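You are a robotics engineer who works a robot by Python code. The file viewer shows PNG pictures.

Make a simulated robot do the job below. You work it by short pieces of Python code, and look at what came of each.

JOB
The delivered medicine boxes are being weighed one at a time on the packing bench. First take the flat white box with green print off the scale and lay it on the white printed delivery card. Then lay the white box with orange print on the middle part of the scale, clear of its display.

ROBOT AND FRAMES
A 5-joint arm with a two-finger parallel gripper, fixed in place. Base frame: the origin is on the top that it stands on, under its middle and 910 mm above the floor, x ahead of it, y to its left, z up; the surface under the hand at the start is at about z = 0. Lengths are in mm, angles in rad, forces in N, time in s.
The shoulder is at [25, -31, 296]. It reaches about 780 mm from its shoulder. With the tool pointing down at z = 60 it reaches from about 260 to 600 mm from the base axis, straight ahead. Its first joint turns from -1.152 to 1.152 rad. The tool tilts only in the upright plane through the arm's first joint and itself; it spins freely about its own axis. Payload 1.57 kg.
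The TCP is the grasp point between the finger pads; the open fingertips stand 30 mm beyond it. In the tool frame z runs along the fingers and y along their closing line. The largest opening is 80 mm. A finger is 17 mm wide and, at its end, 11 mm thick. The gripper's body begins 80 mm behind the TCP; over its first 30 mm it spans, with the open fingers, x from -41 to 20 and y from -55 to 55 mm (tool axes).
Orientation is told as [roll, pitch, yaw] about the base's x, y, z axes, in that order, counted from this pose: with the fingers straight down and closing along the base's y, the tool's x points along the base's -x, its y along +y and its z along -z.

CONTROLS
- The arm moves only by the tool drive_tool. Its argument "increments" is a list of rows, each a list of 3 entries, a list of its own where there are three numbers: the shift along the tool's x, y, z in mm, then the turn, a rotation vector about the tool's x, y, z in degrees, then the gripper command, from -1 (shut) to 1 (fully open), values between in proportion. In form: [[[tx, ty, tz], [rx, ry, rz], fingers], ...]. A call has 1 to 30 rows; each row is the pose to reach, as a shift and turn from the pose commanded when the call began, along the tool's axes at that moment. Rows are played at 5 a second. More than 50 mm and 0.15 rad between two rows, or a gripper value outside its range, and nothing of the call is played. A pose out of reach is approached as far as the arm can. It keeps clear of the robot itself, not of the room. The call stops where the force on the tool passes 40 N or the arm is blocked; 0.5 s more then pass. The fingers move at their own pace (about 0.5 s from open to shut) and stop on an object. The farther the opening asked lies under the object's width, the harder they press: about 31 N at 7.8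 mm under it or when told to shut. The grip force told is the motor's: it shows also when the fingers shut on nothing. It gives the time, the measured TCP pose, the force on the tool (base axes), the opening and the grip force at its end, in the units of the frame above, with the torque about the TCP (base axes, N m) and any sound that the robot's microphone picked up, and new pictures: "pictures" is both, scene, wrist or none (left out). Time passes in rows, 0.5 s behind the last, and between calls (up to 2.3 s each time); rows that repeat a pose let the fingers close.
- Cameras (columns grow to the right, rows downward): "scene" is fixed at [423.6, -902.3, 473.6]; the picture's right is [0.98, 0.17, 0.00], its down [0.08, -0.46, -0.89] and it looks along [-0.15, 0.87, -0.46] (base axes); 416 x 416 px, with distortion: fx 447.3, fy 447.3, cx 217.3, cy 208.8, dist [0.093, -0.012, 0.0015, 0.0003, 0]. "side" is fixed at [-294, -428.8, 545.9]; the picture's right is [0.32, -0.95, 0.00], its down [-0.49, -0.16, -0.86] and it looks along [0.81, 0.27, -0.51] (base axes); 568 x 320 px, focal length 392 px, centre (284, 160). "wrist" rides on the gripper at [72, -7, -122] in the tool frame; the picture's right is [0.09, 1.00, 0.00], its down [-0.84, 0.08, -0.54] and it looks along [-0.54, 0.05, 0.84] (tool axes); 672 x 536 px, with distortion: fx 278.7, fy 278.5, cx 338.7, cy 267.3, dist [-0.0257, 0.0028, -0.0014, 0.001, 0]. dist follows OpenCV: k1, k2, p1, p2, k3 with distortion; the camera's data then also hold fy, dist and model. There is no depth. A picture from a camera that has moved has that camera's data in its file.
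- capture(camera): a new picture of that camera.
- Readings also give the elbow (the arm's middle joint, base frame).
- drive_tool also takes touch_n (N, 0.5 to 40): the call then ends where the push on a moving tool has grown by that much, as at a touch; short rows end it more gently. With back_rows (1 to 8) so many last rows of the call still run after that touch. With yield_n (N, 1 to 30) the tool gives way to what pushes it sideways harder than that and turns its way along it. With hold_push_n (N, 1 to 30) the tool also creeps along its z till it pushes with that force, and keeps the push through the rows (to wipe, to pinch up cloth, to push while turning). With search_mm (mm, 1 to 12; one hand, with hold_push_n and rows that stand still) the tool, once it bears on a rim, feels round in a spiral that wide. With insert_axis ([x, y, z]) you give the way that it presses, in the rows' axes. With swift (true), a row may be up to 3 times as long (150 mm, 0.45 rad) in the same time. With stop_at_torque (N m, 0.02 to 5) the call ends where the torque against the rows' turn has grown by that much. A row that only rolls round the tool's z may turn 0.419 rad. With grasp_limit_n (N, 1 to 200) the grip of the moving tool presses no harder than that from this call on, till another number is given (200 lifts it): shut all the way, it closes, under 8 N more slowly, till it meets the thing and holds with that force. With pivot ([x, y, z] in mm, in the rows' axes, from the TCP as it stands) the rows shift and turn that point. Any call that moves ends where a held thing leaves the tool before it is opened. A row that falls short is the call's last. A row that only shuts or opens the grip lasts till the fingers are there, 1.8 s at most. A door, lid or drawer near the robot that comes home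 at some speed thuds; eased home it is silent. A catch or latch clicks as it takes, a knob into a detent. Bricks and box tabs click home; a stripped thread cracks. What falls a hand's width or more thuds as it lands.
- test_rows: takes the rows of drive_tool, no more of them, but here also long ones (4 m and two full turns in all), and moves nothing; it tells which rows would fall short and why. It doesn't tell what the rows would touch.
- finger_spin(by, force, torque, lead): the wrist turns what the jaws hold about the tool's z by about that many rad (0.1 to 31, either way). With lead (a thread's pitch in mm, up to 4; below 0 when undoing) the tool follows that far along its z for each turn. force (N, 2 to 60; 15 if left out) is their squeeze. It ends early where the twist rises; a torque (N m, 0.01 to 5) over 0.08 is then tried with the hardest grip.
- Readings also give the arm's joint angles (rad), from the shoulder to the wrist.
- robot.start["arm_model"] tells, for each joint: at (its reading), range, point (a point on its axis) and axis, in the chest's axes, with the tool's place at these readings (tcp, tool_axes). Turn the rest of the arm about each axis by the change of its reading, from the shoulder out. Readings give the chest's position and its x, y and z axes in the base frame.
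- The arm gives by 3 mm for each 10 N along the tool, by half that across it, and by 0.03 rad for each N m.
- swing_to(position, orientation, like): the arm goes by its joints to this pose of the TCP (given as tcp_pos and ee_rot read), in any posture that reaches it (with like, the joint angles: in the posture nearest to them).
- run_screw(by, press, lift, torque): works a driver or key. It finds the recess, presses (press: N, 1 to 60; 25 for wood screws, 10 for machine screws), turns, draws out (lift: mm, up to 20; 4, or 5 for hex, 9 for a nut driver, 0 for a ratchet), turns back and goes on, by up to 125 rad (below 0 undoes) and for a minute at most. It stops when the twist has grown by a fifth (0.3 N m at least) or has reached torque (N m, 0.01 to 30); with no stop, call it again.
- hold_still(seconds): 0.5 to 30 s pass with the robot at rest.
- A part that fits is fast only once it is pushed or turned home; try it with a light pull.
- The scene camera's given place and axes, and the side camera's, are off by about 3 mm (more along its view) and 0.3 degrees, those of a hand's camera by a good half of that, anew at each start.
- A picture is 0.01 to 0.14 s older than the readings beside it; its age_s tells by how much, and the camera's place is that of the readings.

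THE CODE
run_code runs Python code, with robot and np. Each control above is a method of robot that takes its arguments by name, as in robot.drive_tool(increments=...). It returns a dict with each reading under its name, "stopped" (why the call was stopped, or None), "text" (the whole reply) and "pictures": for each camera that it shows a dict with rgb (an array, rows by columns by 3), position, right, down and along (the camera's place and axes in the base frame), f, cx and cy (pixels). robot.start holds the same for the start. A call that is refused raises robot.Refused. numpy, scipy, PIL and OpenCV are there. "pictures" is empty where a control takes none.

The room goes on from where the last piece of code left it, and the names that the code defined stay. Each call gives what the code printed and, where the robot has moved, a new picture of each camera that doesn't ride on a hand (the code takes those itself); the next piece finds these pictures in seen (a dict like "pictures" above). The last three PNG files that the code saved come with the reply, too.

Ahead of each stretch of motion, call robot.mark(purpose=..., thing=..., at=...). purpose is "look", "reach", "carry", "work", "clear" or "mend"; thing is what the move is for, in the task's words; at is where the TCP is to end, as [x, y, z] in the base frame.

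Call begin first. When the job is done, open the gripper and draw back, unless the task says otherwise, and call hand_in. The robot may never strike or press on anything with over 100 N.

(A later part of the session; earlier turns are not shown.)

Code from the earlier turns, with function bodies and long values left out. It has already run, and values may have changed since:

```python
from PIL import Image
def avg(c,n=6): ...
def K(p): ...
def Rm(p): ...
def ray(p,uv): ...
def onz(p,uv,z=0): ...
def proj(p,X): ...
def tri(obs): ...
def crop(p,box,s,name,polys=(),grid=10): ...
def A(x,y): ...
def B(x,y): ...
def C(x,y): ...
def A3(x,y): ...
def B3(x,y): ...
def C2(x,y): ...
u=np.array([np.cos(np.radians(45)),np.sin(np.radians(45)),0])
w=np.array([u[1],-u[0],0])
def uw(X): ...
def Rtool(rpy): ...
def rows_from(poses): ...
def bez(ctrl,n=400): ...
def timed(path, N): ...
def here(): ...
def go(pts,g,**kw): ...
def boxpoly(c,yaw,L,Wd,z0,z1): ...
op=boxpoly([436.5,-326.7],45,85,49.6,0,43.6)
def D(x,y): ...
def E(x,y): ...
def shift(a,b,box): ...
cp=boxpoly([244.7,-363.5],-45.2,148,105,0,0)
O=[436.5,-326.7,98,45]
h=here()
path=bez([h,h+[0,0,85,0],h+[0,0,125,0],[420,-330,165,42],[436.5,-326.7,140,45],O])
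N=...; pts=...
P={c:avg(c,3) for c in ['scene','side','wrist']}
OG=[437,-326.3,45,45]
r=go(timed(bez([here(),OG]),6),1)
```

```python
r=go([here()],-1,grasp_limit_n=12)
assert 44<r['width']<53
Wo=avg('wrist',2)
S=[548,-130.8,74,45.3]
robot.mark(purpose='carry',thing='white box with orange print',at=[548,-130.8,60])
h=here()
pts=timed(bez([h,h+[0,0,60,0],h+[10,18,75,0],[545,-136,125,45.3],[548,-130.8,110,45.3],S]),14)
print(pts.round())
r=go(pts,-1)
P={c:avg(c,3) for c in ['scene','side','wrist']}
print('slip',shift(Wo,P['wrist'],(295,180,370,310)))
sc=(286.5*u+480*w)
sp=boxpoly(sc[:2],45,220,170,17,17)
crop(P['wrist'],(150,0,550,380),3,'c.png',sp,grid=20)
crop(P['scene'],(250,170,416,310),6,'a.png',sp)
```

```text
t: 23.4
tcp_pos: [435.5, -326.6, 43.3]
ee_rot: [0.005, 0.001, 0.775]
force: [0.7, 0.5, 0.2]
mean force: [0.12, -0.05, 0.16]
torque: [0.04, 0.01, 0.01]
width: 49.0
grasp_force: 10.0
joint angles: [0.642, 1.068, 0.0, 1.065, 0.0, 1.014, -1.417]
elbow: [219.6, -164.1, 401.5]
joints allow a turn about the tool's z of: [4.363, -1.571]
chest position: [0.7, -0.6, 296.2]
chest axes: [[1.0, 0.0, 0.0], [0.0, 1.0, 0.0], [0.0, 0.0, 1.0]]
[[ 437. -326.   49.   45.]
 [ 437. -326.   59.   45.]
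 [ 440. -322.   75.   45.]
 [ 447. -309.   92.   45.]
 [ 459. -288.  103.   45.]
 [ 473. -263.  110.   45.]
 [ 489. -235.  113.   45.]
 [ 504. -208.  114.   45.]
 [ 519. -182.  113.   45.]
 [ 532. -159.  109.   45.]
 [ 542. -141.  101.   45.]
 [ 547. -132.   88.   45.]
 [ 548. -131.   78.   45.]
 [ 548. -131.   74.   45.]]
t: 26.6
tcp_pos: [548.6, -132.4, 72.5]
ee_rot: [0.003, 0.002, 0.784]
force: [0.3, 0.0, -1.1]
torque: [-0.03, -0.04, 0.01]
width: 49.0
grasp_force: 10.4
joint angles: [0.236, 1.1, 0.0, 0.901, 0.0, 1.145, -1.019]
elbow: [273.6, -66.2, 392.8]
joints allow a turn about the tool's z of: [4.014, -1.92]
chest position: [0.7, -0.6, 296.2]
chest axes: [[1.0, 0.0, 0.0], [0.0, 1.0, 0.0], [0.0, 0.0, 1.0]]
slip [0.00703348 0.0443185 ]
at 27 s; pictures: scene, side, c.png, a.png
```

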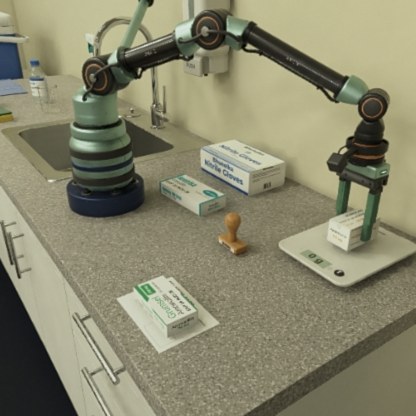

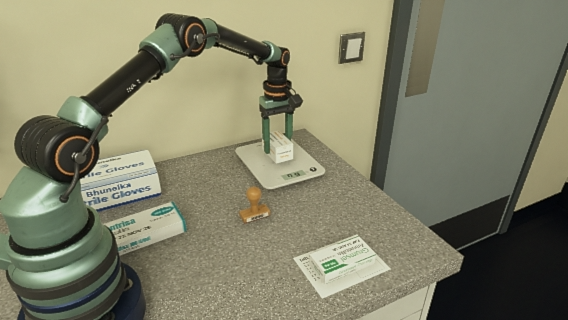

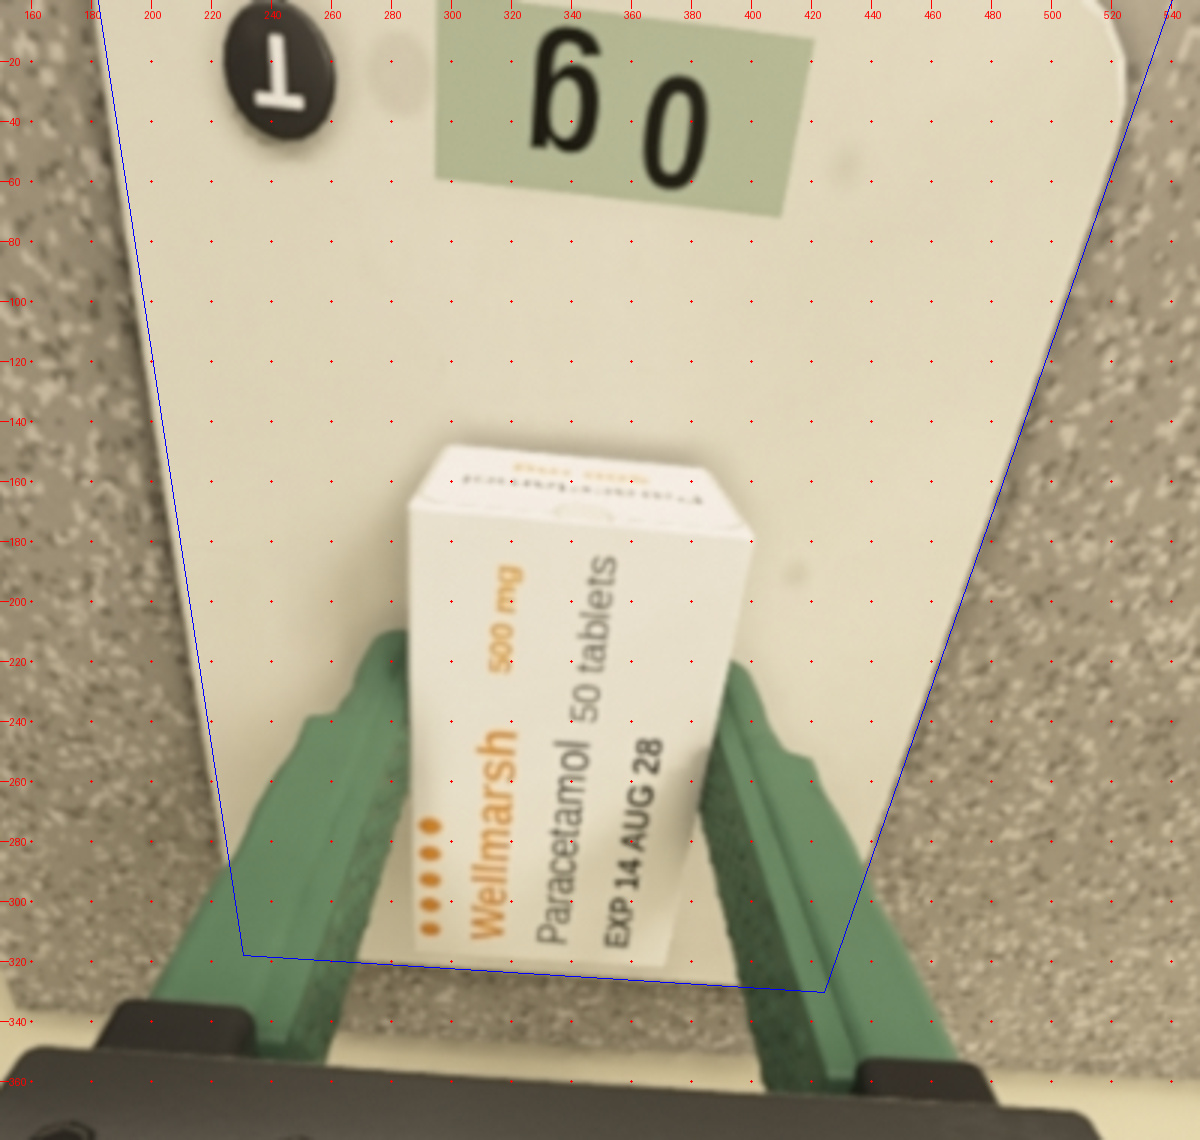

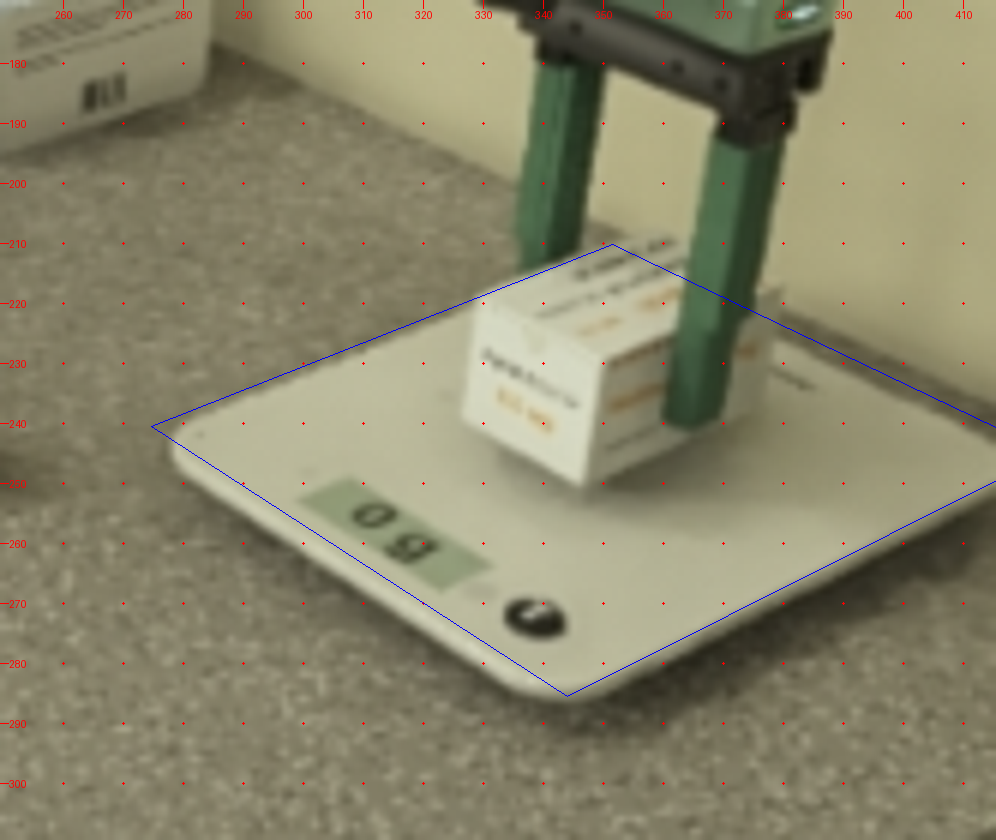

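```python
robot.mark(purpose='carry',thing='white box with orange print',at=[548,-130.3,60])
pts=[[548,-130.3,z,45.3] for z in [69.5,65.5,63,61.5,60.3,59.2,58.2]]
r=go(np.array(pts),-1,touch_n=2.5)
P['wrist']=avg('wrist',2)
crop(P['wrist'],(150,0,550,380),2,'c.png',grid=40)
```

```text
t: 28.0
tcp_pos: [548.3, -132.0, 61.4]
ee_rot: [0.003, 0.002, 0.784]
force: [0.4, -0.1, 0.2]
torque: [0.0, 0.0, 0.02]
width: 49.0
grasp_force: 10.2
joint angles: [0.236, 1.122, 0.0, 0.899, 0.0, 1.124, -1.019]
elbow: [275.5, -65.9, 383.6]
joints allow a turn about the tool's z of: [4.014, -1.92]
chest position: [0.7, -0.6, 296.2]
chest axes: [[1.0, 0.0, 0.0], [0.0, 1.0, 0.0], [0.0, 0.0, 1.0]]
stopped in row 5: the force on the tool changed by as much as was asked; the commanded pose now lies on the row's line, as far along as the tool got
at 28 s; pictures: scene, side, c.png
```

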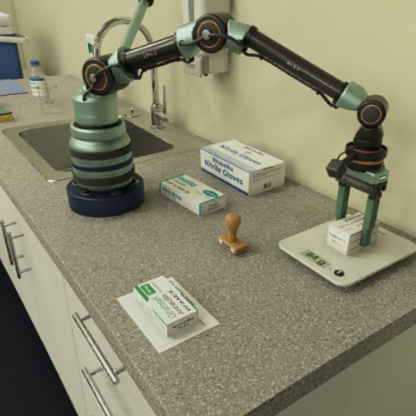

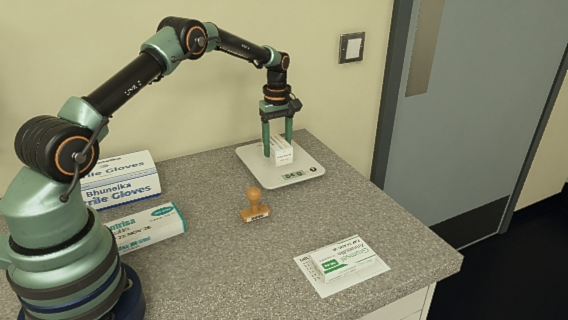

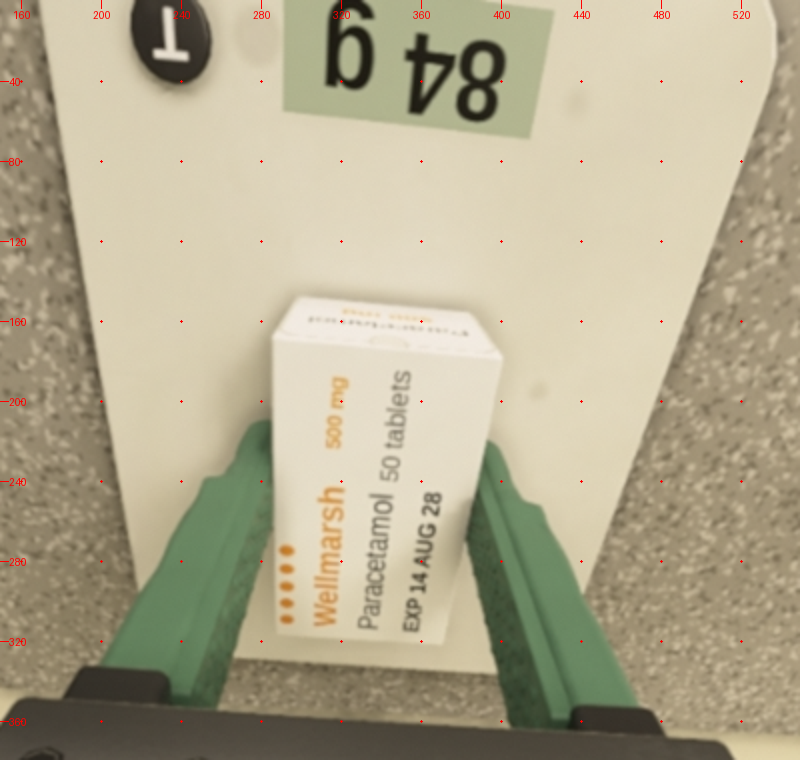

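```python
h=here()
end=h+[-30,-20,130,0]
robot.mark(purpose='clear',thing='white box with orange print',at=[float(v) for v in end[:3]])
r=go([h],1)
assert r['width']>75
r=go(timed(bez([h,h+[0,0,70,0],h+[0,0,110,0],end]),8),1)
P={c:avg(c,3) for c in ['scene','side','wrist']}
crop(P['scene'],(100,130,416,370),4,'a.png',cp+sp,grid=40)
crop(P['side'],(215,110,415,310),5,'b.png',grid=40)
Image.fromarray(P['wrist']['rgb']).save('c.png')
```

```text
t: 28.6
tcp_pos: [548.3, -132.0, 61.3]
ee_rot: [0.003, 0.002, 0.784]
force: [-1.1, -0.8, 0.6]
mean force: [0.16, -0.24, 0.06]
torque: [0.0, -0.02, -0.04]
width: 79.8
grasp_force: 0.1
joint angles: [0.236, 1.122, 0.0, 0.899, 0.0, 1.124, -1.019]
elbow: [275.5, -65.9, 383.6]
joints allow a turn about the tool's z of: [4.014, -1.92]
chest position: [0.7, -0.6, 296.2]
chest axes: [[1.0, 0.0, 0.0], [0.0, 1.0, 0.0], [0.0, 0.0, 1.0]]
t: 30.6
tcp_pos: [518.2, -151.4, 190.3]
ee_rot: [0.001, 0.002, 0.784]
force: [0.2, -0.7, -0.8]
torque: [0.0, -0.01, 0.03]
width: 79.8
grasp_force: 0.1
joint angles: [0.284, 0.798, 0.0, 1.026, 0.0, 1.319, -1.068]
elbow: [228.0, -68.8, 459.3]
joints allow a turn about the tool's z of: [4.014, -1.92]
chest position: [0.7, -0.6, 296.2]
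chest axes: [[1.0, 0.0, 0.0], [0.0, 1.0, 0.0], [0.0, 0.0, 1.0]]
at 31 s; pictures: scene, side, a.png, b.png, c.png
```

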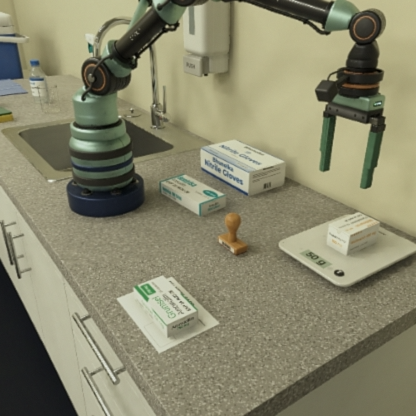

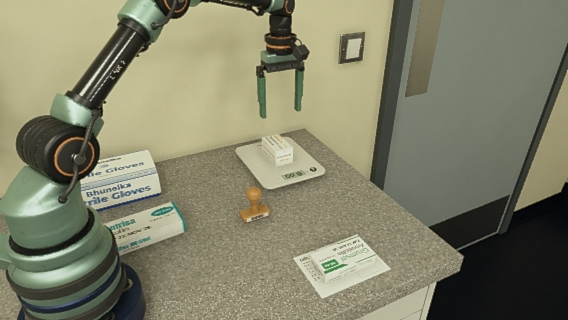

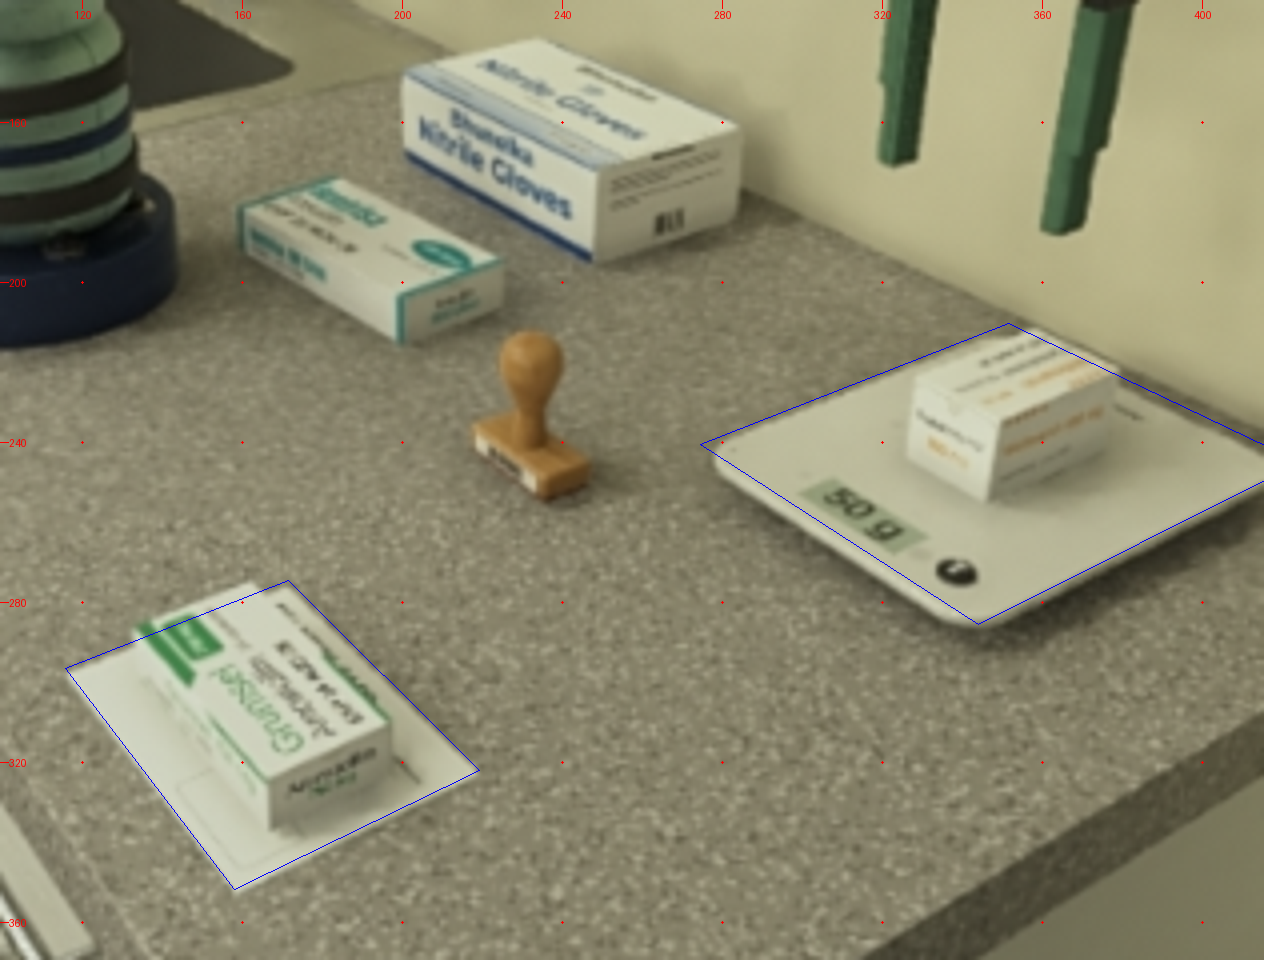

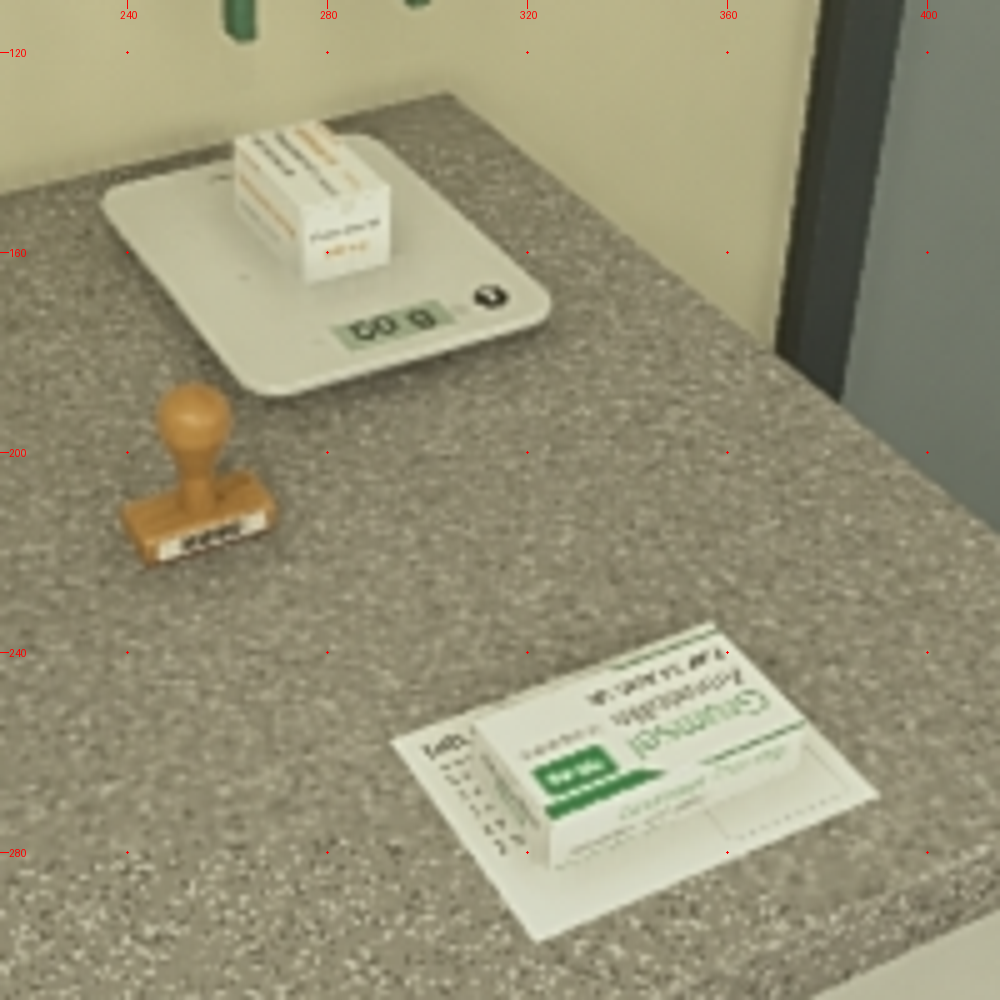

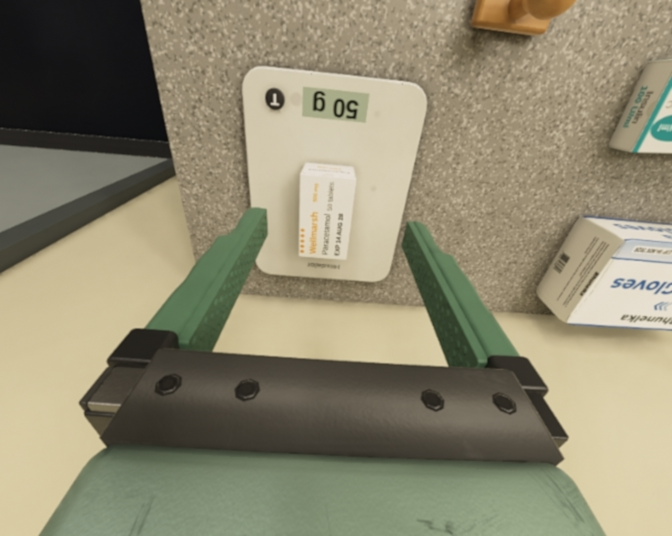

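Request:
hand_in()

```text
Handed in.
```

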